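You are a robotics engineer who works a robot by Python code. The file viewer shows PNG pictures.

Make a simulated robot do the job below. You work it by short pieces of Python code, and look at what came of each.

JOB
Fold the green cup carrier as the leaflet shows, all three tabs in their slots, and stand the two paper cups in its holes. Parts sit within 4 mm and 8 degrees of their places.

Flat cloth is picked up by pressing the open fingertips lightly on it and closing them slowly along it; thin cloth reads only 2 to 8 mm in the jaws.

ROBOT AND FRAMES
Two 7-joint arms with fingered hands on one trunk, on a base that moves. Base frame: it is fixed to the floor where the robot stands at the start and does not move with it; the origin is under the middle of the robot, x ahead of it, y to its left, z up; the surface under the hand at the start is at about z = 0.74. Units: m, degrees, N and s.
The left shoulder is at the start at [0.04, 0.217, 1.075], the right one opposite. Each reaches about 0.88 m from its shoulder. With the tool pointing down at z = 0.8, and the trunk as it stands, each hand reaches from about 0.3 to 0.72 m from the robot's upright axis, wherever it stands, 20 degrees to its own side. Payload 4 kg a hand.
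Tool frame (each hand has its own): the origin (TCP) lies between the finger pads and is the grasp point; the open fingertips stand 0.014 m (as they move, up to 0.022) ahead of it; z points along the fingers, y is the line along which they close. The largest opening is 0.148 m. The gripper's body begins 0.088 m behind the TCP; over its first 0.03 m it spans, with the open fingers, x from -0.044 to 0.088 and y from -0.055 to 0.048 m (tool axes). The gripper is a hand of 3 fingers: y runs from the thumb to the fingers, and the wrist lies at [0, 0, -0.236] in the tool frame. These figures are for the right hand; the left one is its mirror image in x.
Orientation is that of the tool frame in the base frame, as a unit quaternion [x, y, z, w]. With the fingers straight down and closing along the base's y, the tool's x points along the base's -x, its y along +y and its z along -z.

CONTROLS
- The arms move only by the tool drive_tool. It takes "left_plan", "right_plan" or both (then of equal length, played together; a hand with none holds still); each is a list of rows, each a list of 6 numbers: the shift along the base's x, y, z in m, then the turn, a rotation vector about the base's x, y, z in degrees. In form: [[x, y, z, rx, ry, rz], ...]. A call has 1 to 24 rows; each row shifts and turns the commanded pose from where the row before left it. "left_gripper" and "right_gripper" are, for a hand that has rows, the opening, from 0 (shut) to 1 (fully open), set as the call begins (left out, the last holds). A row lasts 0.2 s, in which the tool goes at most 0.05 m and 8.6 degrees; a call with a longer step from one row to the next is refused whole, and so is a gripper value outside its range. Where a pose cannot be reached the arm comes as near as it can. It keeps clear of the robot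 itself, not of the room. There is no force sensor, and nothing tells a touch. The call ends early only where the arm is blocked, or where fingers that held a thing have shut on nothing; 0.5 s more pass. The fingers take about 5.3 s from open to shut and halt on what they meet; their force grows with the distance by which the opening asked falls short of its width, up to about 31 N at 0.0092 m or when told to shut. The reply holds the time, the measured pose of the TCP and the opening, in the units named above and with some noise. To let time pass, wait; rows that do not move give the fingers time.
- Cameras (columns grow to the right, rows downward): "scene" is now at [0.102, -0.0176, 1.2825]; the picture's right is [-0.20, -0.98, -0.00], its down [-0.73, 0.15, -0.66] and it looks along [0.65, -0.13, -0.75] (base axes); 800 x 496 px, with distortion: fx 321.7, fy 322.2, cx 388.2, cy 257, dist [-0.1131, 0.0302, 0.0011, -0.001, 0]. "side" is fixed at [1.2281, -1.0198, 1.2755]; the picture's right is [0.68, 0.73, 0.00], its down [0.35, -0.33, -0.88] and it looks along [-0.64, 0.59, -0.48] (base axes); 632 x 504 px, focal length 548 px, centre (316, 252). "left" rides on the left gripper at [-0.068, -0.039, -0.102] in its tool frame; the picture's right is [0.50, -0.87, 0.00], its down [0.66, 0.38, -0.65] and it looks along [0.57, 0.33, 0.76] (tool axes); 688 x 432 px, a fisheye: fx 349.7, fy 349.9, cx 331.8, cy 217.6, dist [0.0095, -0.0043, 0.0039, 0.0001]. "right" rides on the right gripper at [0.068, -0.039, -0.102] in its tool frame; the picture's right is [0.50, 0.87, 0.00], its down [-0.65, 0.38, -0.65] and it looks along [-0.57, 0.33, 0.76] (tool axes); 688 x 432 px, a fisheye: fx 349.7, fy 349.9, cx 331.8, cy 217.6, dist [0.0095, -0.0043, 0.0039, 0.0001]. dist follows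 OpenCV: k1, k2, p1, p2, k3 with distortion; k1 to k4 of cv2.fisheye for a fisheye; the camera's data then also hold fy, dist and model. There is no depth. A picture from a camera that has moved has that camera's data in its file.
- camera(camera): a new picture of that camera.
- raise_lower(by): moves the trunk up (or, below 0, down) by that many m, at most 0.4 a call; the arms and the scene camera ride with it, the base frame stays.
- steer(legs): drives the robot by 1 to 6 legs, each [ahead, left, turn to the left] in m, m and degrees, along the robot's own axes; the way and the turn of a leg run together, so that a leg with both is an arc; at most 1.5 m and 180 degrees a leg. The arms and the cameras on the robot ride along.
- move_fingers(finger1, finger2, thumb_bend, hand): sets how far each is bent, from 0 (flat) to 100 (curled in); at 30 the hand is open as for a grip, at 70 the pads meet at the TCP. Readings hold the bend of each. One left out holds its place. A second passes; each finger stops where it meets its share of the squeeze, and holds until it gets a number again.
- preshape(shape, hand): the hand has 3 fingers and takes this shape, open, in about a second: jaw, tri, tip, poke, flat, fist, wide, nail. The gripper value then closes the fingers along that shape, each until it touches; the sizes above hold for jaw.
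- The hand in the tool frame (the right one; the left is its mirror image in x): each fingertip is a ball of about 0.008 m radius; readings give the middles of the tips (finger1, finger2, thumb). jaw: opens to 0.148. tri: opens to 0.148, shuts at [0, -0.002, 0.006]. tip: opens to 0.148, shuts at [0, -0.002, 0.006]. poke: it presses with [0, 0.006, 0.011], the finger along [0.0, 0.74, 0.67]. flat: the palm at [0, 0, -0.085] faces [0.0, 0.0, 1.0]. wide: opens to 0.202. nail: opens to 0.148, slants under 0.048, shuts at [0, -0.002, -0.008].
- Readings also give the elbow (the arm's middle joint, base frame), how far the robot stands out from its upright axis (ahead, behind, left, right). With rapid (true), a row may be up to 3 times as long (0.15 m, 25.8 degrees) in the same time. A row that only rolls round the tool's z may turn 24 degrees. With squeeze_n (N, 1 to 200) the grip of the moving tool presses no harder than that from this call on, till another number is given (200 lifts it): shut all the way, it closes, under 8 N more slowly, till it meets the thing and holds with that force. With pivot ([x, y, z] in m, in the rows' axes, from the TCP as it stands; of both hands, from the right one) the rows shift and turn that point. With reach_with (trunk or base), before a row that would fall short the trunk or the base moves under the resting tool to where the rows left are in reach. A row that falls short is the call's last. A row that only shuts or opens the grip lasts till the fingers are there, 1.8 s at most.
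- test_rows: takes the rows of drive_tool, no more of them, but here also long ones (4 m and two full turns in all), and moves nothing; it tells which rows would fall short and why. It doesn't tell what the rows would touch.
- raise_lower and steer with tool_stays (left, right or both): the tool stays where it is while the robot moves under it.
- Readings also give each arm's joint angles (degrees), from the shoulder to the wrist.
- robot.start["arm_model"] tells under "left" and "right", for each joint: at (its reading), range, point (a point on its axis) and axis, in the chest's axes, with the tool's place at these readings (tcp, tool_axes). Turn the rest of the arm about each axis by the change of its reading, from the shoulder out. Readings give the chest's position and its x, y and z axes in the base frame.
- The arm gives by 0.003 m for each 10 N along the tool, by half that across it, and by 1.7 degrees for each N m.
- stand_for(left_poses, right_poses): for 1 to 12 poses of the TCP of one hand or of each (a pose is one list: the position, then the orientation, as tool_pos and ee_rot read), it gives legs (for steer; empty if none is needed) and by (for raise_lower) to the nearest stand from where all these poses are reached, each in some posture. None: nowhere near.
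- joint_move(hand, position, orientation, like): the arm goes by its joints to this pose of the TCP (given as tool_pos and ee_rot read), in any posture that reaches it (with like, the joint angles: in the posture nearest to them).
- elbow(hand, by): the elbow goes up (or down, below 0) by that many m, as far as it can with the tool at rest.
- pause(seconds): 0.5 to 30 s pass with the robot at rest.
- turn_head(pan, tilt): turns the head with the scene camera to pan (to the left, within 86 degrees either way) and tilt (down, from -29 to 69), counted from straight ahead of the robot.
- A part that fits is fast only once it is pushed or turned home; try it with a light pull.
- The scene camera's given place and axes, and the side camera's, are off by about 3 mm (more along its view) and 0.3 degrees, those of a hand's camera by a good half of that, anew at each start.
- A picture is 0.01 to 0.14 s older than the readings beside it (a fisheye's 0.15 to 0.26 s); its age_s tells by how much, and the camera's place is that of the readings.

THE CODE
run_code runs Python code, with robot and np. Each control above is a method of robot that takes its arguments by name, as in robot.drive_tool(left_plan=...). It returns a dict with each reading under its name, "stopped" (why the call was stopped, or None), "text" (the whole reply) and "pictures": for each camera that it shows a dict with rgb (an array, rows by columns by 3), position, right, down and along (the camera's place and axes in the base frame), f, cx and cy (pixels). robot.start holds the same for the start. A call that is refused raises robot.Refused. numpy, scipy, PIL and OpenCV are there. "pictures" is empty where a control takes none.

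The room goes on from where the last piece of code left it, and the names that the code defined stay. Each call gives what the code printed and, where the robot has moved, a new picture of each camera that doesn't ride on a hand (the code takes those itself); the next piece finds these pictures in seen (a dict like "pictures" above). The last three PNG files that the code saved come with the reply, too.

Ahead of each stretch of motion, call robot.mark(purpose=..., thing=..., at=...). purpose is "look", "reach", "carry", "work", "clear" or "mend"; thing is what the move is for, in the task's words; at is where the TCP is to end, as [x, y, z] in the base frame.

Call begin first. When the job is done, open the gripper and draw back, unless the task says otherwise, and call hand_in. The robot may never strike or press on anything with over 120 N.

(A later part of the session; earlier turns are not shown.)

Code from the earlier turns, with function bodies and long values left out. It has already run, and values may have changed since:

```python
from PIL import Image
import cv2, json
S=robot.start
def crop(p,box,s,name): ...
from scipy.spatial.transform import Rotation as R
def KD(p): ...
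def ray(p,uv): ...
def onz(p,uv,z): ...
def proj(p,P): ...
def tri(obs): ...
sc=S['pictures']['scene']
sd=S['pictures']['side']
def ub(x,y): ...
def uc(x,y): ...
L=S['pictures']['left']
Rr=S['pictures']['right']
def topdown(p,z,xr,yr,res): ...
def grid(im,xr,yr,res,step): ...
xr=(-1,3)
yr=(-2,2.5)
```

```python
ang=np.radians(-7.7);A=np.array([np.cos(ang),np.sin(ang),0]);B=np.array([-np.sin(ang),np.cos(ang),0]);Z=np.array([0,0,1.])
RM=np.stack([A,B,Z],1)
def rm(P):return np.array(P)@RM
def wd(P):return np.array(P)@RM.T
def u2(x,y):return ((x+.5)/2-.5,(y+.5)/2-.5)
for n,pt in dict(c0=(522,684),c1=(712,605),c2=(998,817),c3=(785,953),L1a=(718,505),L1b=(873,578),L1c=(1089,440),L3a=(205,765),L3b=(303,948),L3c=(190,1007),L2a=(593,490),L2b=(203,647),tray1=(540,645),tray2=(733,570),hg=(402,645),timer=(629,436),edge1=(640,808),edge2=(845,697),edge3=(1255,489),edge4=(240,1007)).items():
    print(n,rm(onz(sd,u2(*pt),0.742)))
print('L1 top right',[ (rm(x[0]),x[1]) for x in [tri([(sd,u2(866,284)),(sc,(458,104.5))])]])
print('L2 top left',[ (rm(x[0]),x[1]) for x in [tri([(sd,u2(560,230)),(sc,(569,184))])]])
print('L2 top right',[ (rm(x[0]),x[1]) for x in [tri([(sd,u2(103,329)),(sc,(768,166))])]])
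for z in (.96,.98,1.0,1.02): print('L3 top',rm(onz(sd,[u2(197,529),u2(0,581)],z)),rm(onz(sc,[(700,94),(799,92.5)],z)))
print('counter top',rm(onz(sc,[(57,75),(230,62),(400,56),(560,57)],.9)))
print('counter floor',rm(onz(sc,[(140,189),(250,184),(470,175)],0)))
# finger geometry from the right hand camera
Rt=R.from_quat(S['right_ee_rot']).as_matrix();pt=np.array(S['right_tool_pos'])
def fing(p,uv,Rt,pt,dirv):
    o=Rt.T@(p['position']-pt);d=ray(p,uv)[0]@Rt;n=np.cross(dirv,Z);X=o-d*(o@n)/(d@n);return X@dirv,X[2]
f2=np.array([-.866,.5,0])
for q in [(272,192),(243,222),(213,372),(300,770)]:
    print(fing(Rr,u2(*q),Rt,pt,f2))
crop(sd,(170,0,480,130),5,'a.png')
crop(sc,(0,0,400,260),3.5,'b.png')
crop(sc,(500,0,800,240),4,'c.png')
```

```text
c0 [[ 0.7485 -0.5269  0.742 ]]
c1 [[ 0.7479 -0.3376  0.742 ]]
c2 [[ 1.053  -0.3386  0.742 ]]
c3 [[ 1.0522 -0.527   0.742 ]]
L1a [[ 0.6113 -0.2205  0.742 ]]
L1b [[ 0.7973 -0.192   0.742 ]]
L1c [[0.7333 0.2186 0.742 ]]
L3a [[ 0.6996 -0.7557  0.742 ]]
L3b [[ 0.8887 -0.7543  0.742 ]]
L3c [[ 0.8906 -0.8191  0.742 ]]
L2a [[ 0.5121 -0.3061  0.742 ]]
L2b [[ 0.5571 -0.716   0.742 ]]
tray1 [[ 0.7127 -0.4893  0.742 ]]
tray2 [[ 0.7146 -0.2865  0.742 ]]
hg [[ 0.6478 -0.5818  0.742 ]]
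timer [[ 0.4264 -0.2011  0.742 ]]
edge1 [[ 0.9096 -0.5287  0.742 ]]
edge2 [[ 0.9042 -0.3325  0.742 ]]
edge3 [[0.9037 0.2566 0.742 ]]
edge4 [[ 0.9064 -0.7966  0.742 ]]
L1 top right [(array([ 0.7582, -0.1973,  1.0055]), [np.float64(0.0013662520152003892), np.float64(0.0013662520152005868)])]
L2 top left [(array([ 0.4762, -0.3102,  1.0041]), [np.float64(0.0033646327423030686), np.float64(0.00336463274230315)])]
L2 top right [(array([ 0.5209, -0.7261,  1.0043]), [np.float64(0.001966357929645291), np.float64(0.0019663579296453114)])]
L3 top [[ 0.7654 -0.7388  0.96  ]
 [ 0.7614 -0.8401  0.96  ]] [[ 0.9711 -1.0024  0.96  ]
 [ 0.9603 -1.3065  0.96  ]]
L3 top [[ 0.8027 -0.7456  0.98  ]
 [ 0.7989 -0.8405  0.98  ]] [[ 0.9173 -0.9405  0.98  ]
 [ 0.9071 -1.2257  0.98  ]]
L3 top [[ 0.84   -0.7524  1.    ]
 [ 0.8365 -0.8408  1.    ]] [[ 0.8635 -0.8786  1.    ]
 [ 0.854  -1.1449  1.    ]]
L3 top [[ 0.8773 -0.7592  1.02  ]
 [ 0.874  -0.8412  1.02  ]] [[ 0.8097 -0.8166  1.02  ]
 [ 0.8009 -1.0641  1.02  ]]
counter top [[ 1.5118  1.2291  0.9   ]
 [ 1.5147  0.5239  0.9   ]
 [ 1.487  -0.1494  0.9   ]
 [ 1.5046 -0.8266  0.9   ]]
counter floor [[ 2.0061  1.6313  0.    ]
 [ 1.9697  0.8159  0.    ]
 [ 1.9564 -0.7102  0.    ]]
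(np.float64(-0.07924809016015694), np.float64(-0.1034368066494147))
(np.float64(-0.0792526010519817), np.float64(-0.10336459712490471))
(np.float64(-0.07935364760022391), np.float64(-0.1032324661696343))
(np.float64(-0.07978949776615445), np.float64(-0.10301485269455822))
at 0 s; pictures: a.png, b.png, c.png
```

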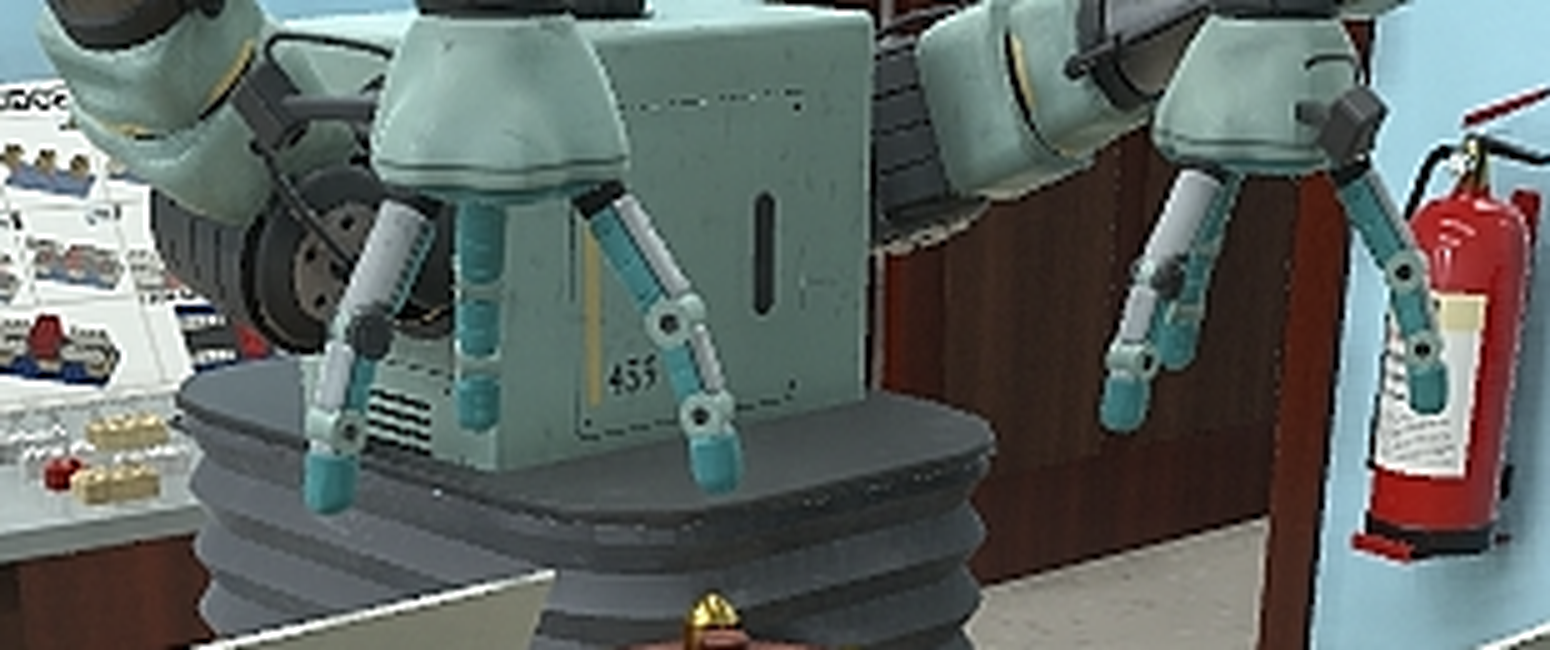

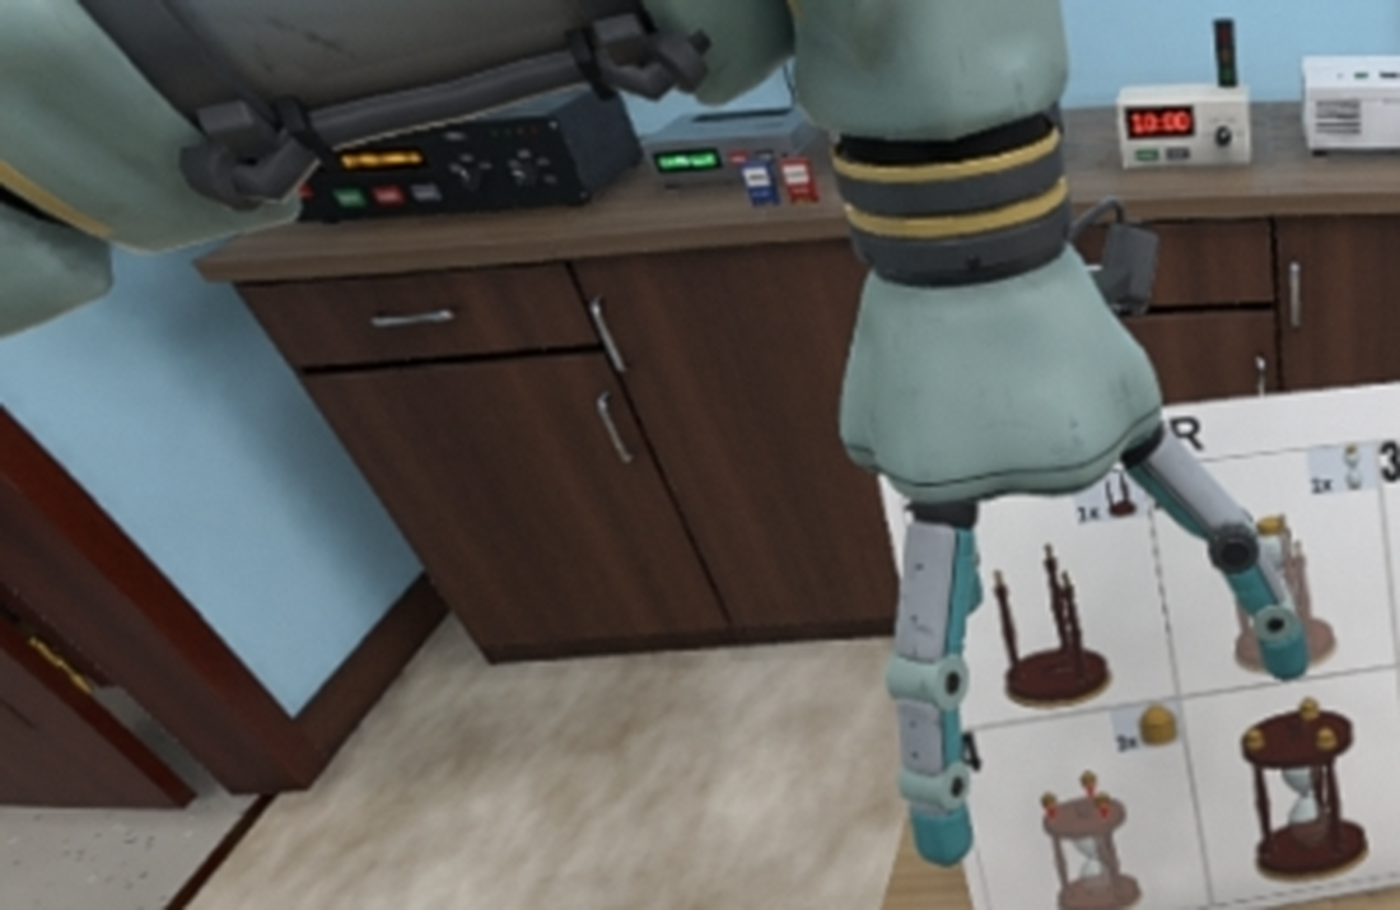

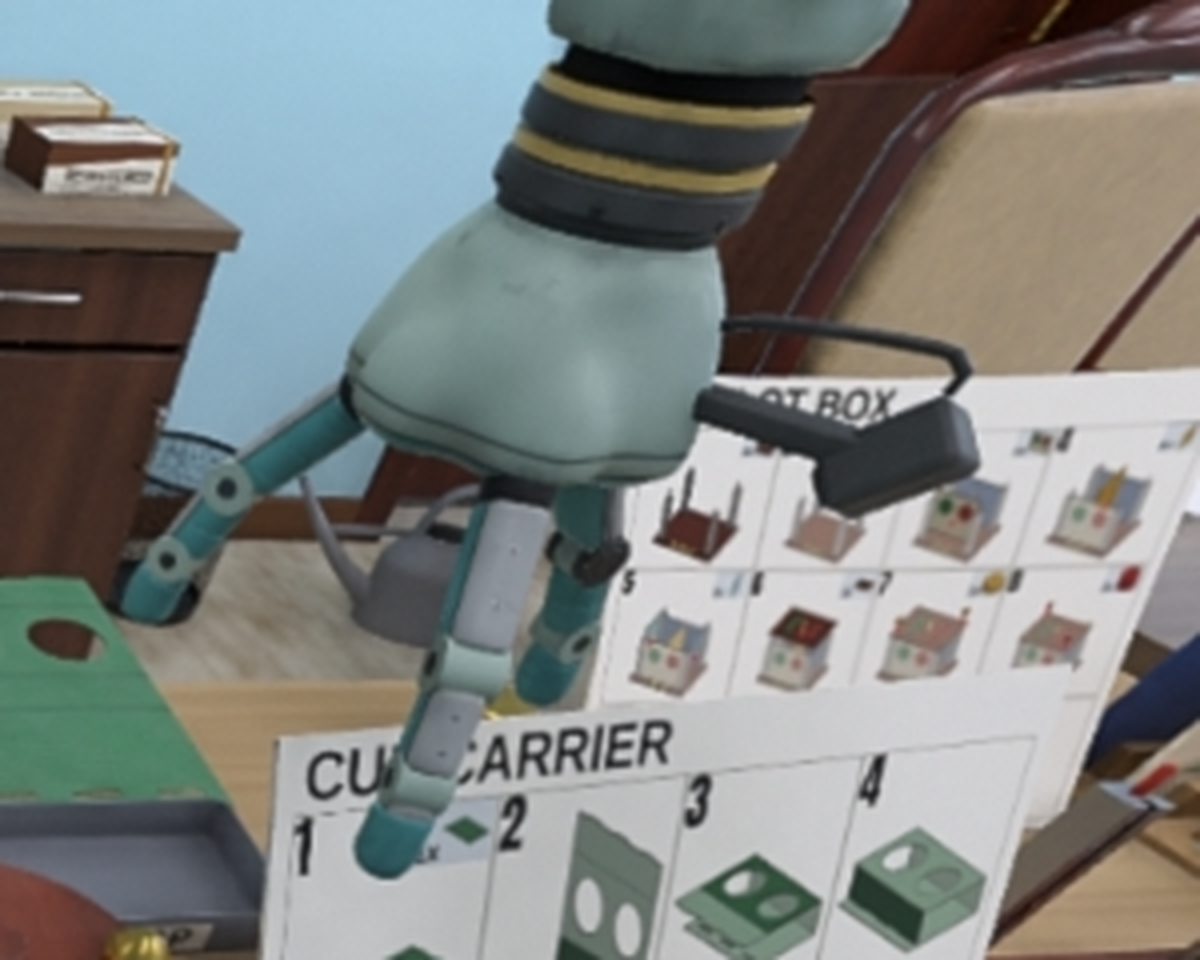

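```python
from scipy.optimize import least_squares
AM=S['arm_model']
def fk(h,q,pts=False):
    m=AM[h];Rr_=np.eye(3);t=np.zeros(3);P=[];AX=[]
    for i in range(7):
        ax=np.array(m['axis'][i]);ax=ax/np.linalg.norm(ax);p=np.array(m['point'][i])
        P.append(Rr_@p+t);AX.append(Rr_@ax)
        Ri=cv2.Rodrigues(ax*np.radians(q[i]-m['at'][i]))[0]
        t=Rr_@(p-Ri@p)+t;Rr_=Rr_@Ri
    pos=Rr_@np.array(m['tcp'])+t;Rot=Rr_@np.array(m['tool_axes']).T
    return (pos,Rot,np.array(P),np.array(AX)) if pts else (pos,Rot)
def ik(h,pos,Rot,q0,it=60,center=0.0):
    rg=np.array(AM[h]['range']);q=np.array(q0,float)
    for k in range(it):
        p,Ro,P,AX=fk(h,q,True)
        e=np.r_[pos-p,0.3*R.from_matrix(Rot@Ro.T).as_rotvec()]
        J=np.vstack([np.cross(AX,p-P).T,0.3*AX.T])
        if np.linalg.norm(e)<2e-4 and (center==0 or k>3):break
        Ji=J.T@np.linalg.inv(J@J.T+1e-4*np.eye(6))
        dq=Ji@e
        if center and k<3: dq+= (np.eye(7)-Ji@J)@(-center*((q-rg.mean(1))/(np.ptp(rg,axis=1)/2))**3)
        dq*=min(1,0.3/max(np.abs(dq).max(),1e-9))
        q=np.clip(q+np.degrees(dq),rg[:,0],rg[:,1])
    return q,np.linalg.norm(e)
Rz=lambda d:R.from_euler('z',d,degrees=True).as_matrix()
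# blank frame: origin mid of hinge 1, x toward the free end, y to +b
W=.19;L1_,L2_,L3_=.046,.099,.046
def Fpose(t1,t2,t3,org,yaw,tau=16,s=.019,d=.006,side=1):
    u=lambda t:np.array([np.cos(np.radians(t)),0,np.sin(np.radians(t))])
    th=t1+t2+t3
    p=L1_*u(t1)+L2_*u(t1+t2)+s*u(th)+np.array([0,side*(W/2-d),0])
    z=np.array([0,-side,0])*np.cos(np.radians(tau))+u(th)*np.sin(np.radians(tau))
    y=-u(th+90);x=np.cross(y,z)
    return np.array(org)+Rz(yaw)@p,Rz(yaw)@np.stack([x,y,z],1)
def tochest(p,Ro,st):
    C=Rz(st[2]);return C.T@(p-np.array([st[0],st[1],st[3]])),C.T@Ro
rng=np.random.default_rng(0)
def sols(h,p,Ro,st,n=40):
    rg=np.array(AM[h]['range']);out=[]
    for i in range(n):
        q,e=ik(h,*tochest(p,Ro,st),rng.uniform(rg[:,0],rg[:,1]))
        if e<1e-3: out.append(q)
    return out
def elb(h,q,st):return Rz(st[2])@fk(h,q,True)[2][3]+np.array([st[0],st[1],st[3]])
st=(1.42,-.40,180,1.073)
for nm,ps in [('start',Fpose(0,0,0,(.862,-.432,.741),0)),('end',Fpose(90,90,90,(.89,-.46,.741),-15))]:
    print(nm,ps[0],ps[0]-.236*ps[1][:,2])
    for q in sorted(sols('right',*ps,st),key=lambda q:(q[5]>0,q[1])): print(q.round(0),elb('right',q,st))
print('white table',rm(onz(sd,[(0,136),(200,108)],.74)))
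```

```text
start [ 1.026 -0.343  0.741] [ 0.9609 -0.1161  0.741 ]
[  19.    1.   12.   77.  164. -164.  171.] [ 1.2346 -0.1738  0.7399]
[  19.    1.   11.   77.  161. -160.  168.] [ 1.2355 -0.1695  0.7396]
[  19.    4.    8.   77.  157. -151.  160.] [ 1.2375 -0.1573  0.7395]
[  19.    6.    5.   77.  155. -146.  155.] [ 1.2388 -0.1469  0.7399]
[  19.    6.    3.   77.  154. -143.  153.] [ 1.2393 -0.1423  0.7403]
[  78.   29. -144.   77. -120.  -87.   49.] [ 1.0674 -0.025   0.9826]
[  78.   29. -144.   77. -120.  -86.   50.] [ 1.0682 -0.0238  0.9819]
[ 30.  33. -47.  77. 164. -92. 107.] [ 1.2074 -0.0036  0.8092]
[  66.   37. -116.   77. -147.  -78.   63.] [1.1102 0.0159 0.9367]
[  56.   40.  -99.   77. -162.  -77.   74.] [1.137  0.0261 0.9049]
[  55.   40.  -96.   77. -164.  -77.   75.] [1.1404 0.0266 0.9005]
[  55.   40.  -96.   77. -164.  -77.   75.] [1.1404 0.0266 0.9005]
[  19.    5.    5.   77. -143.  146. -142.] [ 1.2387 -0.1483  0.7398]
[  19.    6.    4.   77. -141.  145. -141.] [ 1.2391 -0.145   0.74  ]
[  19.   14.   -8.   77. -118.  126. -130.] [ 1.2401 -0.1016  0.7477]
[  19.   16.  -12.   77. -112.  121. -128.] [ 1.2388 -0.0876  0.7522]
[  20.   20.  -18.   77. -104.  115. -126.] [ 1.2359 -0.0694  0.7596]
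[  22.   24.  -25.   77.  -95.  108. -125.] [ 1.2309 -0.0498  0.7699]
[  34.   36.  -58.   77.  -61.   87. -130.] [1.1944 0.01   0.8286]
[  55.   40.  -97.   77.  -27.   77. -149.] [1.1389 0.0264 0.9024]
end [ 0.8174 -0.3484  0.768 ] [ 0.8761 -0.1293  0.8331]
[  82.  -18.  129.   69.    3. -131.   -2.] [ 1.0352 -0.2759  1.0099]
[  42.  -14.   41.   69.   90. -136.   53.] [ 1.1249 -0.2564  0.8254]
[  35.    2.    8.   69.  104. -106.   49.] [ 1.15   -0.1674  0.7929]
[  35.    5.    3.   69.  105. -102.   48.] [ 1.1515 -0.1538  0.7928]
[ 35.   9.  -4.  69. 109. -95.  47.] [ 1.1529 -0.1313  0.795 ]
[ 36.  15. -15.  69. 114. -85.  43.] [ 1.1522 -0.0995  0.8036]
[  82.   30. -128.   69. -130.  -47.  -34.] [ 1.0613 -0.0228  1.0127]
[  80.   31. -123.   69. -137.  -46.  -30.] [ 1.0665 -0.0166  1.0033]
[ 52.  33. -65.  69. 149. -50.  18.] [ 1.1218 -0.0088  0.8886]
[  71.   34. -104.   69. -164.  -42.  -15.] [ 1.0855 -0.0019  0.9666]
[  71.   34. -104.   69. -164.  -42.  -15.] [ 1.0855 -0.0019  0.9666]
[ 49. -20.  57.  69. 145. 147. 114.] [ 1.1083 -0.2834  0.8541]
[ 86. -15. 138.  69.  84. 124.  82.] [ 1.0284 -0.259   1.0282]
[  37.   -6.   22.   69. -164.  120.  150.] [ 1.1414 -0.211   0.801 ]
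[  83.   30. -130.   69.   26.   48.  120.] [ 1.0599 -0.0247  1.0153]
[  80.   31. -122.   69.   18.   45.  127.] [ 1.0673 -0.0155  1.002 ]
[ 52.  33. -64.  69. -58.  50. 172.] [ 1.1226 -0.0097  0.8866]
[ 53.  33. -67.  69. -55.  49. 171.] [ 1.1201 -0.0071  0.8927]
[ 58.  35. -78.  69. -41.  45. 164.] [ 1.1103 -0.001   0.9147]
[  70.   35. -102.   69.   -8.   42.  145.] [ 1.0873 -0.001   0.9632]
[ 67.  35. -96.  69. -16.  42. 150.] [1.0931 0.0007 0.9512]
white table [[-0.6863 -0.6862  0.74  ]
 [-0.6465  0.0069  0.74  ]]
at 0 s; pictures: none, as the robot has not moved
```

```python
keys=np.array([(0,0,0),(90,0,0),(90,66,0),(90,74,30),(90,83,68),(90,86,90),(90,90,90)],float)
def dense(keys,step=8):
    out=[keys[0]]
    for a,b in zip(keys[:-1],keys[1:]):
        n=int(np.ceil(np.abs(b-a).sum()/step));out+=[a+(b-a)*(i+1)/n for i in range(n)]
    return np.array(out)
path=dense(keys,10)
def follow(h,poses,st,q0,center=0.0):
    qs=[];es=[];q=q0
    for ps in poses:
        q,e=ik(h,*tochest(*ps,st),q,center=center);qs.append(q);es.append(e)
    return np.array(qs),np.array(es)
for yaw in (-10,-20):
  for st in [(1.42,-.40,180,1.073),(1.42,-.40,180,1.17),(1.42,-.40,180,.97),(1.46,-.40,180,1.073),(1.42,-.32,180,1.073),(1.42,-.32,195,1.073),(1.40,-.32,195,1.17),(1.42,-.48,180,1.073)]:
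    org=(.885,-.45,.741)
    poses=[Fpose(0,0,0,(.862,-.432,.741),0)]+[Fpose(*t,org,yaw) for t in path]
    qs,es=follow('right',poses,st,[55,40,-97,77,-27,77,-149],center=.03)
    print(yaw,st,'err %.4f'%es.max(),qs[0].round(0),qs[-1].round(0),'q7',qs[:,6].min().round(),qs[:,6].max().round(),'q6',qs[:,5].min().round(),qs[:,5].max().round(),'q4',qs[:,3].min().round())
# lid rim fit from the left hand camera and the scene camera
def darkcontour(p,c,rad,thr):
    g=p['rgb'].astype(np.float32).mean(2);out=[]
    for a in np.radians(np.arange(0,360,10)):
        r=np.arange(rad*.6,rad*1.4,.1);x=(c[0]+r*np.cos(a)).astype(np.float32);y=(c[1]+r*np.sin(a)).astype(np.float32)
        v=cv2.remap(g,x[None],y[None],cv2.INTER_LINEAR)[0];i=np.argmax(np.convolve(np.gradient(v),np.ones(9),'same'));out.append((x[i],y[i]))
    return np.array(out)
def circ(P):
    r=least_squares(lambda x:np.hypot(P[:,0]-x[0],P[:,1]-x[1])-x[2],[*P[:,:2].mean(0),.03],loss='cauchy',f_scale=.0005);return r.x
for cl,cs in [((313.5,87.5),(308,300)),((442,51),(379,299.5))]:
    k1=darkcontour(L,cl,41,0);k2=darkcontour(sc,cs,21,0)
    for z in (.82,.825,.83,.835): print(z,circ(onz(L,k1,z)),circ(onz(sc,k2,z)))
for z in (.74,.82,.83,.84):print(z,(proj(sd,[.408,-.068,z])-[340,130]+.5)*10)
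```

```text
-10 (1.42, -0.4, 180, 1.073) err 0.0000 [  55.   40.  -96.   77.  -28.   77. -148.] [  84.   22. -141.   56.   26.   65.  118.] q7 -148.0 118.0 q6 44.0 77.0 q4 56.0
-10 (1.42, -0.4, 180, 1.17) err 0.0000 [  47.   28.  -97.   51.  -34.   94. -163.] [  65.   13. -132.   24.   12.   80.  119.] q7 -163.0 119.0 q6 55.0 94.0 q4 24.0
-10 (1.42, -0.4, 180, 0.97) err 0.0000 [  64.   47.  -95.   94.  -24.   68. -134.] [ 100.   25. -145.   70.   31.   61.  122.] q7 -134.0 122.0 q6 36.0 68.0 q4 70.0
-10 (1.46, -0.4, 180, 1.073) err 0.0000 [  57.   35.  -95.   66.  -30.   86. -150.] [  78.   16. -137.   34.   16.   77.  126.] q7 -150.0 126.0 q6 51.0 86.0 q4 34.0
-10 (1.42, -0.32, 180, 1.073) err 0.0000 [  54.   32.  -95.   79.  -25.   66. -142.] [  85.   14. -141.   58.   36.   57.  118.] q7 -142.0 118.0 q6 36.0 66.0 q4 58.0
-10 (1.42, -0.32, 195, 1.073) err 0.0000 [  46.   50.  -90.   91.  -16.   58. -148.] [  87.   38. -137.   77.   41.   47.  109.] q7 -149.0 109.0 q6 29.0 58.0 q4 77.0
-10 (1.4, -0.32, 195, 1.17) err 0.0000 [  38.   41.  -90.   73.  -20.   69. -160.] [  71.   34. -132.   65.   38.   53.  103.] q7 -161.0 103.0 q6 39.0 69.0 q4 65.0
-10 (1.42, -0.48, 180, 1.073) err 0.0000 [  55.   46.  -96.   72.  -33.   92. -155.] [  82.   29. -137.   49.   13.   76.  120.] q7 -155.0 120.0 q6 54.0 92.0 q4 49.0
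-20 (1.42, -0.4, 180, 1.073) err 0.0001 [  55.   40.  -96.   77.  -28.   77. -148.] [  87.   31. -138.   76.   44.   46.  108.] q7 -148.0 108.0 q6 27.0 77.0 q4 76.0
-20 (1.42, -0.4, 180, 1.17) err 0.0001 [  47.   28.  -97.   51.  -34.   94. -163.] [  72.   25. -134.   57.   37.   55.  107.] q7 -163.0 107.0 q6 39.0 94.0 q4 51.0
-20 (1.42, -0.4, 180, 0.97) err 0.0001 [  64.   47.  -95.   94.  -24.   68. -134.] [ 103.   33. -142.   88.   48.   42.  114.] q7 -134.0 114.0 q6 13.0 68.0 q4 88.0
-20 (1.46, -0.4, 180, 1.073) err 0.0001 [  57.   35.  -95.   66.  -30.   86. -150.] [  85.   25. -139.   63.   39.   53.  115.] q7 -150.0 115.0 q6 33.0 86.0 q4 63.0
-20 (1.42, -0.32, 180, 1.073) err 0.0000 [  54.   32.  -95.   79.  -25.   66. -142.] [  85.   24. -133.   78.   54.   37.  104.] q7 -142.0 104.0 q6 12.0 66.0 q4 78.0
-20 (1.42, -0.32, 195, 1.073) err 0.0000 [  46.   50.  -90.   91.  -16.   58. -148.] [ 47.  51. -70.  92. 144. -17.  14.] q7 -155.0 14.0 q6 -17.0 58.0 q4 91.0
-20 (1.4, -0.32, 195, 1.17) err 0.0000 [  38.   41.  -90.   73.  -20.   69. -160.] [  64.   43. -117.   81.   53.   35.   89.] q7 -167.0 89.0 q6 24.0 69.0 q4 73.0
-20 (1.42, -0.48, 180, 1.073) err 0.0001 [  55.   46.  -96.   72.  -33.   92. -155.] [  87.   37. -139.   71.   31.   56.  113.] q7 -155.0 113.0 q6 38.0 92.0 q4 71.0
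0.82 [0.431  0.0536 0.0398] [0.4353 0.0548 0.0404]
0.825 [0.4324 0.0525 0.0392] [0.4317 0.054  0.0399]
0.83 [0.4339 0.0513 0.0385] [0.4281 0.0532 0.0395]
0.835 [0.4353 0.0502 0.0379] [0.4245 0.0525 0.0391]
0.82 [ 0.4077 -0.0688  0.0399] [ 0.4125 -0.0654  0.0402]
0.825 [ 0.4095 -0.068   0.0393] [ 0.4092 -0.0648  0.0397]
0.83 [ 0.4113 -0.0672  0.0386] [ 0.4058 -0.0643  0.0393]
0.835 [ 0.4131 -0.0664  0.038 ] [ 0.4024 -0.0638  0.0389]
0.74 [[344.0448 684.0388]]
0.82 [[361.0737 375.939 ]]
0.83 [[363.273  336.1476]]
0.84 [[365.4886 296.0615]]
at 0 s; pictures: none, as the robot has not moved
```

```python
st0=(0.0038,-0.001,0,1.073)
DOWN=R.from_quat([0,1,0,0]).as_matrix()
def lin(p0,p1,n):return [np.array(p0)+(np.array(p1)-p0)*(i+1)/n for i in range(n)]
pr=np.array(S['right_tool_pos'])
pts=lin(pr,[.409,-.067,1.02],8)+lin([.409,-.067,1.02],[.409,-.067,.83],6)
qs,es=follow('right',[(p,DOWN) for p in pts],st0,S['right_joint angles'],center=.02)
for q,e in zip(qs,es):print(q.round(0),round(e,4),elb('right',q,st0))
r=robot.test_rows(left_plan=[[0,0.2,-0.05,0,0,0],[0,0,0,0,0,0]],right_plan=[[.006,.297,-.03,0,0,0],[0,0,-.19,0,0,0]]);print(r['text'])
r=robot.test_rows(left_plan=[[-.02,0.033,-0.1,0,0,0],[0,0,-.1,0,0,0]]);print(r['text'])
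r=robot.test_rows(right_plan=[[.17,-.03,-.22,0,0,0]]);print(r['text'])
for q in sorted(sols('right',np.array([.409,-.067,.83]),DOWN,st0),key=lambda q:(q[5]>0,q[1])): print(q.round(0),elb('right',q,st0))
```

```text
[-17. 143.  17. 108. -66.  83.  92.] 0.0 [ 0.1531 -0.4262  1.3523]
[-19. 146.  22. 110. -64.  81.  98.] 0.0 [ 0.1662 -0.4101  1.3582]
[-23. 147.  29. 111. -65.  81. 105.] 0.0002 [ 0.1842 -0.4026  1.3546]
[-28. 147.  39. 112. -69.  83. 113.] 0.0002 [ 0.2086 -0.399   1.3431]
[-36. 147.  51. 112. -75.  88. 121.] 0.0005 [ 0.2398 -0.3953  1.3235]
[-46. 147.  66. 111. -84.  96. 128.] 0.0051 [ 0.2776 -0.3919  1.2904]
[-57. 147.  81. 109. -94. 107. 133.] 0.0268 [ 0.3111 -0.39    1.2484]
[ -63.  147.   88.  108. -100.  112.  137.] 0.0663 [ 0.3261 -0.3897  1.2228]
[ -66.  147.   88.  110. -102.  109.  140.] 0.0637 [ 0.3344 -0.3898  1.2056]
[ -66.  147.   83.  113. -101.  102.  144.] 0.0636 [ 0.3353 -0.39    1.2033]
[ -66.  147.   78.  115. -101.   95.  148.] 0.0673 [ 0.3361 -0.3903  1.2008]
[ -66.  147.   73.  116. -101.   89.  151.] 0.0748 [ 0.3368 -0.3909  1.1985]
[ -66.  147.   68.  117. -102.   82.  155.] 0.0861 [ 0.3373 -0.3916  1.1961]
[ -66.  147.   64.  118. -103.   76.  159.] 0.1011 [ 0.3377 -0.3924  1.1939]
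right hand would fall short: row 1, 2 (row 1: joint 1, 2 at its end (1 is at the shoulder); short by 0.062 m and 0.0 degrees; the last pose is in reach with the trunk moved by -0.05 m; with reach_with the robot looks for a place from which the rows are in reach)
left fingertips at the last pose, as now bent (base frame): [[0.522, 0.263, 0.975], [0.38, 0.263, 0.975], [0.451, 0.14, 0.975]]
right fingertips at the last pose, as now bent (base frame): [[0.337, -0.025, 0.824], [0.479, -0.025, 0.824], [0.408, -0.148, 0.823]]
every row is in reach
left fingertips at the last pose, as now bent (base frame): [[0.502, 0.096, 0.825], [0.36, 0.096, 0.825], [0.431, -0.027, 0.825]]
every row is in reach
right fingertips at the last pose, as now bent (base frame): [[0.501, -0.352, 0.824], [0.643, -0.352, 0.824], [0.572, -0.475, 0.823]]
[  65.   19.  -60.  116.  151. -164.   71.] [ 0.3668 -0.3134  0.941 ]
[  68.   21.  -63.  116.  143. -153.   62.] [ 0.37   -0.3204  0.9548]
[  70.   22.  -67.  116.  138. -145.   56.] [ 0.3728 -0.3267  0.9694]
[  75.   23.  -73.  116.  132. -134.   49.] [ 0.3769 -0.3353  0.9948]
[  91.   25.  -93.  116.  123. -106.   34.] [ 0.3827 -0.3449  1.0776]
[  90.   25.  -92.  116.  123. -107.   35.] [ 0.3826 -0.3449  1.0752]
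[  68.   21.  -64.  116. -164.  151.  115.] [ 0.3707 -0.3221  0.9584]
[  68.   21.  -64.  116. -164.  151.  115.] [ 0.3707 -0.3221  0.9584]
[ 102.   23. -107.  116. -111.   88.  154.] [ 0.3801 -0.3351  1.1387]
[  99.   24. -103.  116. -115.   94.  152.] [ 0.3815 -0.3396  1.1206]
at 0 s; pictures: scene, side
```

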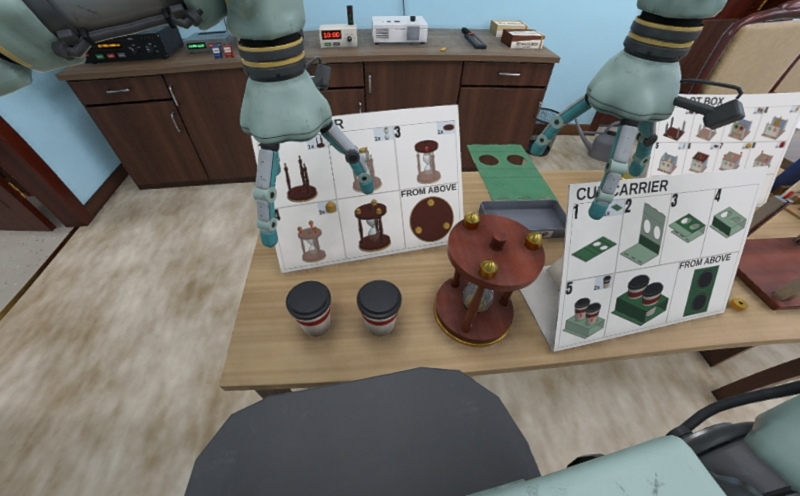

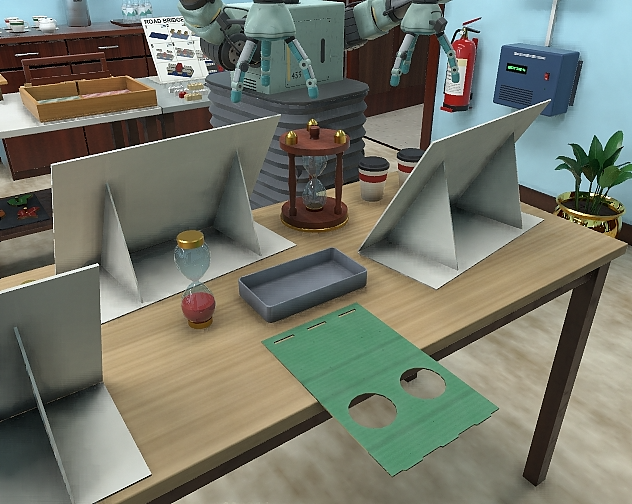

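```python
def jpath(h,q0,q1,st,n=10,show=True):
    out=[]
    for t in np.linspace(0,1,n+1):
        q=np.array(q0)*(1-t)+np.array(q1)*t;p,Ro,P,_=fk(h,q,True);C=Rz(st[2]);o=np.array([st[0],st[1],st[3]])
        out.append(np.r_[C@p+o,C@Ro[:,2],C@P[3]+o])
    out=np.array(out)
    if show:print(out.round(3))
    return out
for yaw in (0,45,90):
    q1,e=ik('right',*tochest(np.array([.409,-.10,1.0]),Rz(yaw)@DOWN,st0),[115,25,-110,110,-111,88,154-yaw],center=.03);print(yaw,q1.round(),e)
    jpath('right',S['right_joint angles'],q1,st0)
st=(1.42,-.42,180,1.073)
q1,e=ik('right',*tochest(np.array([.86,-.03,.92]),Rz(180)@DOWN,st),S['right_joint angles'],center=.03);print(q1.round(),e)
p,Ro=Fpose(0,0,0,(.862,-.432,.741),0)
q2,e=ik('right',*tochest(p+[0.03,.1,.15],Ro,st),[55,40,-97,77,-27,77,-149],center=.03);print(q2.round(),e)
_=jpath('right',q1,q2,st)
```

```text
0 [ 124.   28. -104.  111.  -92.   99.  136.] 5.0864670925000616e-08
[[ 0.398 -0.363  1.052  0.007 -0.002 -1.     0.135 -0.44   1.348]
 [ 0.366 -0.423  1.051  0.098  0.132 -0.986  0.068 -0.496  1.309]
 [ 0.345 -0.449  1.023  0.166  0.29  -0.942  0.027 -0.539  1.247]
 [ 0.343 -0.44   0.986  0.195  0.452 -0.87   0.018 -0.568  1.174]
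 [ 0.358 -0.401  0.955  0.171  0.593 -0.787  0.044 -0.581  1.107]
 [ 0.382 -0.339  0.94   0.092  0.685 -0.723  0.096 -0.578  1.061]
 [ 0.401 -0.268  0.942 -0.02   0.706 -0.708  0.165 -0.559  1.044]
 [ 0.41  -0.199  0.955 -0.124  0.643 -0.756  0.234 -0.526  1.061]
 [ 0.409 -0.144  0.97  -0.172  0.495 -0.852  0.29  -0.481  1.109]
 [ 0.406 -0.11   0.983 -0.131  0.272 -0.953  0.321 -0.426  1.178]
 [ 0.409 -0.1    1.    -0.    -0.    -1.     0.321 -0.364  1.256]]
45 [ 124.   28. -104.  111.  -91.   99.   91.] 9.756979505177947e-09
[[ 0.398 -0.363  1.052  0.007 -0.002 -1.     0.135 -0.44   1.348]
 [ 0.366 -0.423  1.051  0.098  0.132 -0.986  0.068 -0.496  1.309]
 [ 0.345 -0.449  1.023  0.166  0.29  -0.942  0.027 -0.539  1.247]
 [ 0.343 -0.44   0.986  0.196  0.453 -0.87   0.018 -0.568  1.174]
 [ 0.358 -0.401  0.955  0.171  0.593 -0.787  0.044 -0.581  1.107]
 [ 0.382 -0.339  0.94   0.092  0.685 -0.723  0.096 -0.578  1.061]
 [ 0.401 -0.268  0.942 -0.02   0.706 -0.708  0.165 -0.559  1.044]
 [ 0.41  -0.199  0.955 -0.124  0.643 -0.756  0.234 -0.526  1.061]
 [ 0.409 -0.144  0.97  -0.172  0.495 -0.852  0.29  -0.481  1.109]
 [ 0.406 -0.11   0.983 -0.131  0.272 -0.953  0.321 -0.426  1.178]
 [ 0.409 -0.1    1.     0.    -0.    -1.     0.321 -0.364  1.257]]
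90 [ 124.   28. -104.  111.  -91.   99.   46.] 9.011251678524306e-09
[[ 0.398 -0.363  1.052  0.007 -0.002 -1.     0.135 -0.44   1.348]
 [ 0.366 -0.423  1.051  0.098  0.132 -0.986  0.068 -0.496  1.309]
 [ 0.345 -0.449  1.023  0.167  0.29  -0.942  0.027 -0.539  1.247]
 [ 0.343 -0.44   0.986  0.196  0.453 -0.87   0.018 -0.568  1.174]
 [ 0.358 -0.401  0.955  0.171  0.593 -0.787  0.044 -0.581  1.107]
 [ 0.382 -0.339  0.94   0.092  0.685 -0.723  0.096 -0.578  1.061]
 [ 0.402 -0.268  0.942 -0.02   0.706 -0.708  0.165 -0.559  1.044]
 [ 0.41  -0.199  0.955 -0.124  0.643 -0.756  0.234 -0.526  1.061]
 [ 0.409 -0.144  0.97  -0.172  0.495 -0.852  0.29  -0.481  1.109]
 [ 0.406 -0.11   0.983 -0.131  0.272 -0.953  0.321 -0.426  1.178]
 [ 0.409 -0.1    1.     0.    -0.    -1.     0.321 -0.364  1.257]]
[-52. 146.  23.  72. -65.  79.  76.] 2.216983341320822e-05
[  68.   64.  -95.   98.  -29.   84. -138.] 1.42248038698979e-06
[[ 0.86  -0.03   0.92  -0.    -0.    -1.     1.124 -0.012  1.246]
 [ 0.909  0.056  0.956 -0.044 -0.05  -0.998  1.186  0.035  1.268]
 [ 0.968  0.112  0.964 -0.092 -0.153 -0.984  1.25   0.075  1.268]
 [ 1.021  0.138  0.947 -0.15  -0.298 -0.943  1.306  0.109  1.246]
 [ 1.058  0.132  0.914 -0.206 -0.468 -0.86   1.349  0.135  1.207]
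 [ 1.075  0.098  0.878 -0.243 -0.639 -0.73   1.372  0.152  1.156]
 [ 1.075  0.042  0.85  -0.239 -0.792 -0.562  1.374  0.16   1.103]
 [ 1.064 -0.028  0.838 -0.179 -0.908 -0.378  1.354  0.16   1.055]
 [ 1.053 -0.104  0.844 -0.064 -0.976 -0.206  1.316  0.151  1.019]
 [ 1.049 -0.178  0.864  0.096 -0.993 -0.074  1.267  0.135  1.001]
 [ 1.056 -0.243  0.891  0.276 -0.961 -0.     1.212  0.111  1.004]]
at 0 s; pictures: none, as the robot has not moved
```

```python
from scipy.spatial.transform import Slerp
from scipy.ndimage import gaussian_filter1d
last=S
CMD={}
def meas(h,r=None):
    r=r or last
    return np.array(r[h+'_tool_pos']),R.from_quat(r[h+'_ee_rot']).as_matrix()
def sync(hs=('left','right')):
    for h in hs:CMD[h]=meas(h)
sync()
def traj(start,wps,v=.035,w=7.,n=None,smooth=0.06,ease=.5):
    ps=[start]+list(wps);P=np.array([p for p,_ in ps],float);Rs=R.from_matrix([r for _,r in ps])
    c=np.maximum(np.linalg.norm(np.diff(P,axis=0),axis=1)/v,np.degrees((Rs[1:]*Rs[:-1].inv()).magnitude())/w)+1e-6
    s=np.r_[0,np.cumsum(c)];n=n or max(2,int(np.ceil(s[-1]*(1+ease*.5))))
    t=np.arange(1,n+1)/n;t=((1-ease)*t+ease*(3*t*t-2*t**3))*s[-1];t=np.clip(t,0,s[-1])
    g=np.linspace(0,s[-1],401);Pg=np.stack([np.interp(g,s,P[:,i]) for i in range(3)],1)
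    if smooth and len(ps)>2:
        E=np.vstack([2*Pg[0]-Pg[:0:-1],Pg,2*Pg[-1]-Pg[-2::-1]]);Pg=gaussian_filter1d(E,400*smooth,axis=0)[400:801]
    return list(zip(np.stack([np.interp(t,g,Pg[:,i]) for i in range(3)],1),Slerp(s,Rs)(t).as_matrix()))
def rows(h,poses):
    out=[];p,Ro=CMD[h]
    for q,Q in poses:
        out.append([float(x) for x in np.r_[q-p,R.from_matrix(Q@Ro.T).as_rotvec(degrees=True)]]);p,Ro=q,Q
    return out
def report(r,hs=('left','right')):
    print('t',r['clock'],'stopped:',r['stopped'])
    for h in hs:
        p,Ro=meas(h,r)
        print(h,'room',rm(p),'err mm',(rm(p-CMD[h][0])*1000).round(1),'deg',rm(R.from_matrix(Ro@CMD[h][1].T).as_rotvec(degrees=True)).round(1),'w',r[h+'_gripper_width'],r[h+'_bend'],'q',r[h+'_joint angles'])
def go(left=None,right=None,lg=None,rg=None,test=False,**kw):
    global last
    n=max(len(left or []),len(right or []));a=dict(kw)
    for h,ps,g in (('left',left,lg),('right',right,rg)):
        if ps:
            a[h+'_plan']=rows(h,ps)+[[0]*6]*(n-len(ps))
            if g is not None and not test:a[h+'_gripper']=g
    if test:
        print(robot.test_rows(**a)['text']);return
    last=robot.drive_tool(**a)
    hs=[h for h,ps in (('left',left),('right',right)) if ps]
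    for h,ps in (('left',left),('right',right)):
        if ps:CMD[h]=(np.array(ps[-1][0]),ps[-1][1])
    report(last,hs)
    if last['stopped']:print(last['text'])
    return last
def cam(c,name=None,s=2):
    p=robot.camera(camera=c)['pictures'][c]
    im=Image.fromarray(p['rgb']);im.resize((int(im.width*s),int(im.height*s)),Image.LANCZOS).save((name or c)+'.png');return p
cup1=np.array([.432,.053,.828]);cup2=np.array([.4093,-.0672,.828])
robot.mark(purpose='reach',thing='first paper cup',at=cup1.tolist())
r=go(left=traj(CMD['left'],[(cup1+[0,0,.06],DOWN),(cup1,DOWN)],v=.028),lg=.72)
print(r['text'])
p=cam('left')
```

```text
t 3.2 stopped: None
left room [0.4212 0.1127 0.8298] err mm [0.2 2.2 1.8] deg [0.1 0.1 0.1] w 0.1049 [41.0, 41.0, 42.0] q [94.0, 22.8, -96.5, 110.9, -119.8, 101.4, -33.6]
clock: 3.2
left_tool_pos: [0.4325, 0.0552, 0.8298]
left_ee_rot: [-0.001, 1.0, 0.001, -0.001]
left_gripper_width: 0.1049
left_shape: jaw
left_bend: [41.0, 41.0, 42.0]
left_fingertips: [[-0.0536, 0.0309, 0.006], [0.0527, 0.0309, 0.0059], [-0.0008, -0.0606, 0.0054]]
left_joint angles: [94.0, 22.8, -96.5, 110.9, -119.8, 101.4, -33.6]
left_elbow: [0.3893, 0.3312, 1.0962]
right_tool_pos: [0.4029, -0.3637, 1.0472]
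right_ee_rot: [0.0, 1.0, 0.002, -0.001]
right_gripper_width: 0.148
right_shape: jaw
right_bend: [30.0, 30.0, 30.0]
right_fingertips: [[0.0709, 0.041, 0.0059], [-0.0712, 0.0409, 0.0061], [0.0004, -0.0821, 0.0059]]
right_joint angles: [-13.7, 141.0, 13.0, 105.9, -67.8, 86.3, 85.7]
right_elbow: [0.1347, -0.4426, 1.3476]
left joints allow a turn about the tool's z of: [140.0, -240.0]
trunk travel left (down, up): [-0.244, 0.262]
robot x, y, heading: [0.0021, 0.0038, 0.3]
stands out: [0.527, 0.276, 0.39, 0.52]
chest position: [0.0038, -0.0008, 1.0729]
chest axes: [[1.0, 0.0, -0.004], [0.0, 1.0, 0.001], [0.004, -0.001, 1.0]]
head pan, tilt: [-11.8, 48.3]
at 3 s; pictures: scene, side, left.png
```

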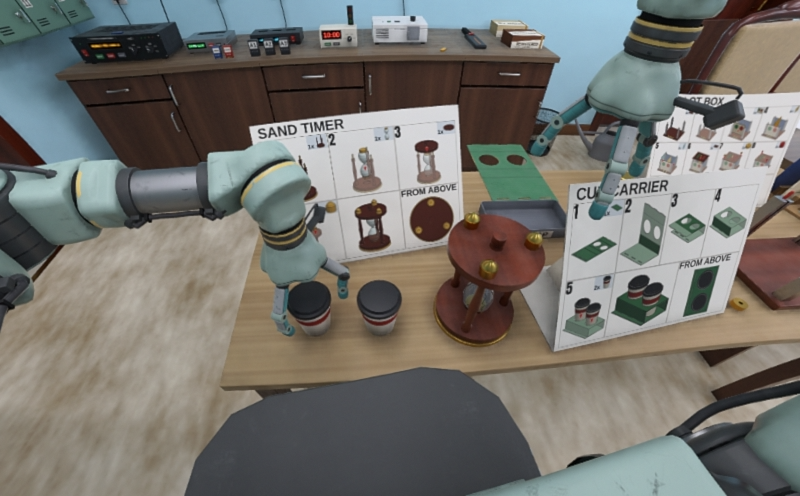

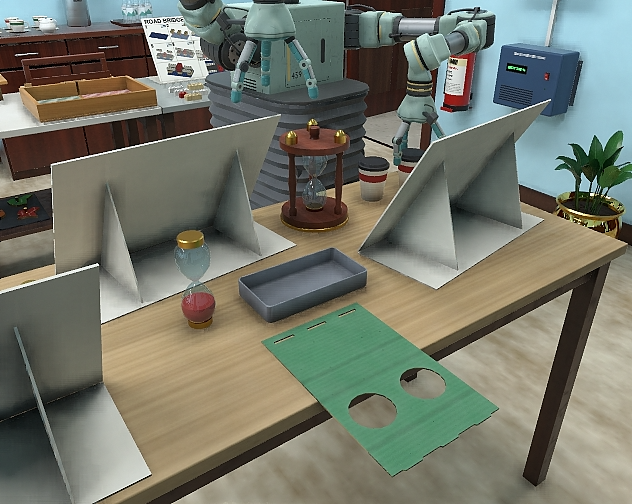

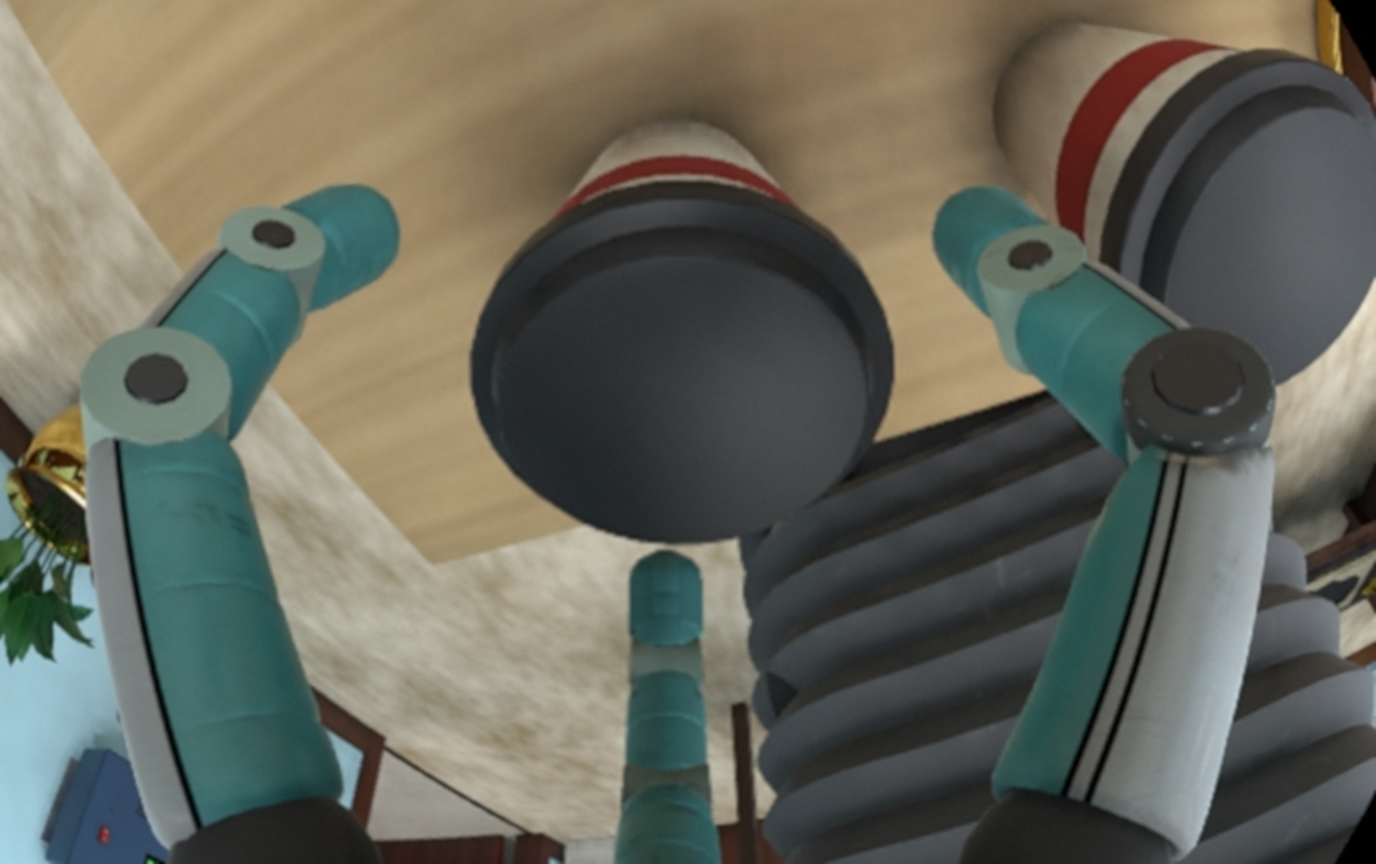

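```python
pl=p
def circ3(c,r,n=48,Ro=np.eye(3)):
    a=np.linspace(0,2*np.pi,n);return np.array(c)+r*np.stack([np.cos(a),np.sin(a),0*a],1)@Ro.T
def overlay(p,lines,name,s=2,box=None,dots=False):
    box=box or (0,0,p['rgb'].shape[1],p['rgb'].shape[0])
    im=Image.fromarray(p['rgb']).crop(box);im=np.array(im.resize((int(im.width*s),int(im.height*s)),Image.LANCZOS))
    for l in lines:
        uv=np.clip((proj(p,l)-box[:2]+.5)*s-.5,-1e4,1e4)
        if dots or len(uv)==1:
            for q in uv:cv2.circle(im,tuple(int(x*16) for x in q),24,(255,0,0),-1,cv2.LINE_AA,4)
        else:cv2.polylines(im,[(uv*16).astype(np.int32)],False,(255,0,0),1,cv2.LINE_AA,4)
    Image.fromarray(im).save(name)
for z in (.82,.825,.83):
    print('rim low',z,circ(onz(pl,[u2(*q) for q in [(680,181),(600,197),(540,238),(495,295),(760,196),(820,238),(868,298),(471,365),(893,368)]],z)))
for z in (.83,.835,.84):
    print('lid top',z,circ(onz(pl,[u2(*q) for q in [(680,256),(580,280),(510,345),(497,400),(560,505),(680,542),(800,507),(866,400),(850,340),(780,279)]],z)))
overlay(pl,[circ3([.432,.053,z],r_) for z,r_ in [(.74,.027),(.822,.0394),(.835,.033)]],'a.png',dots=True)
r=robot.camera(camera='left');print(r['text'])
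```

```text
rim low 0.82 [0.429  0.0517 0.0388]
rim low 0.825 [0.4286 0.0515 0.0406]
rim low 0.83 [0.4353 0.0484 0.0354]
lid top 0.83 [0.4249 0.054  0.0349]
lid top 0.835 [0.4286 0.052  0.0332]
lid top 0.84 [0.4323 0.0501 0.0314]
taken
at 3 s; pictures: a.png
```

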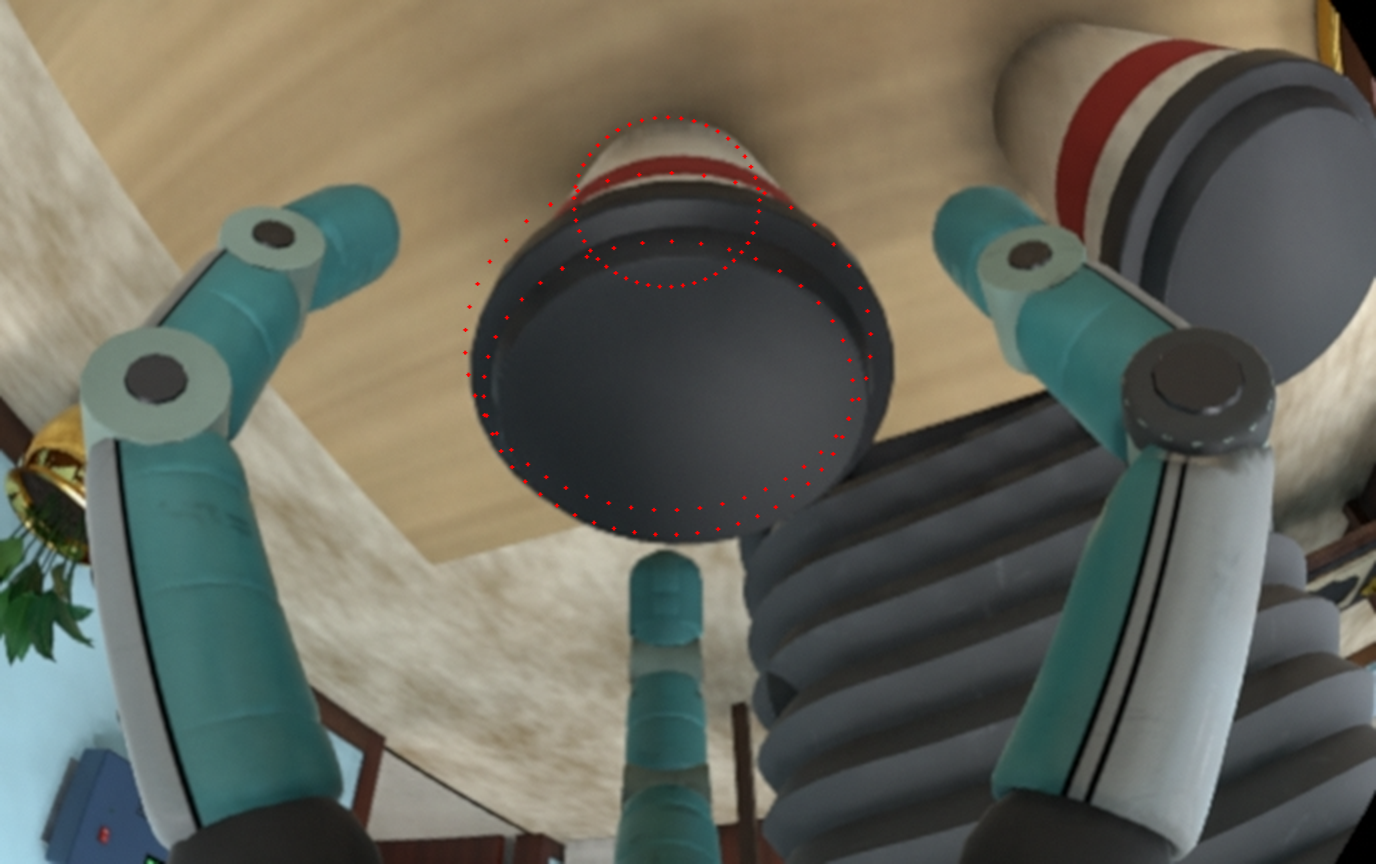

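```python
def mv(h,d,Ro=None):return (CMD[h][0]+np.array(d),CMD[h][1] if Ro is None else Ro)
def hold(h,n=1):return [CMD[h]]*n
robot.mark(purpose='reach',thing='first paper cup',at=[.4295,.052,.816])
r=go(left=traj(CMD['left'],[mv('left',[-.003,-.0025,-.0135])],n=3),lg=.58)
r=go(left=hold('left'),lg=0,squeeze_n=10)
print(r['left_fingertips'])
p=cam('left')
```

```text
t 4.4 stopped: None
left room [0.4181 0.1092 0.8172] err mm [-0.2  1.7  2.7] deg [0.1 0.1 0.1] w 0.082 [49.0, 49.0, 47.0] q [91.8, 22.5, -96.0, 111.2, -122.1, 101.8, -33.0]
t 5.9 stopped: None
left room [0.4183 0.1093 0.8168] err mm [-0.   1.8  2.3] deg [0.1 0.1 0.1] w 0.0647 [52.0, 54.0, 52.0] q [91.8, 22.5, -96.0, 111.2, -122.1, 101.8, -32.9]
[[-0.0359, 0.0206, 0.0064], [0.0333, 0.0191, 0.0062], [0.0002, -0.0397, 0.0063]]
at 6 s; pictures: scene, side, left.png
```

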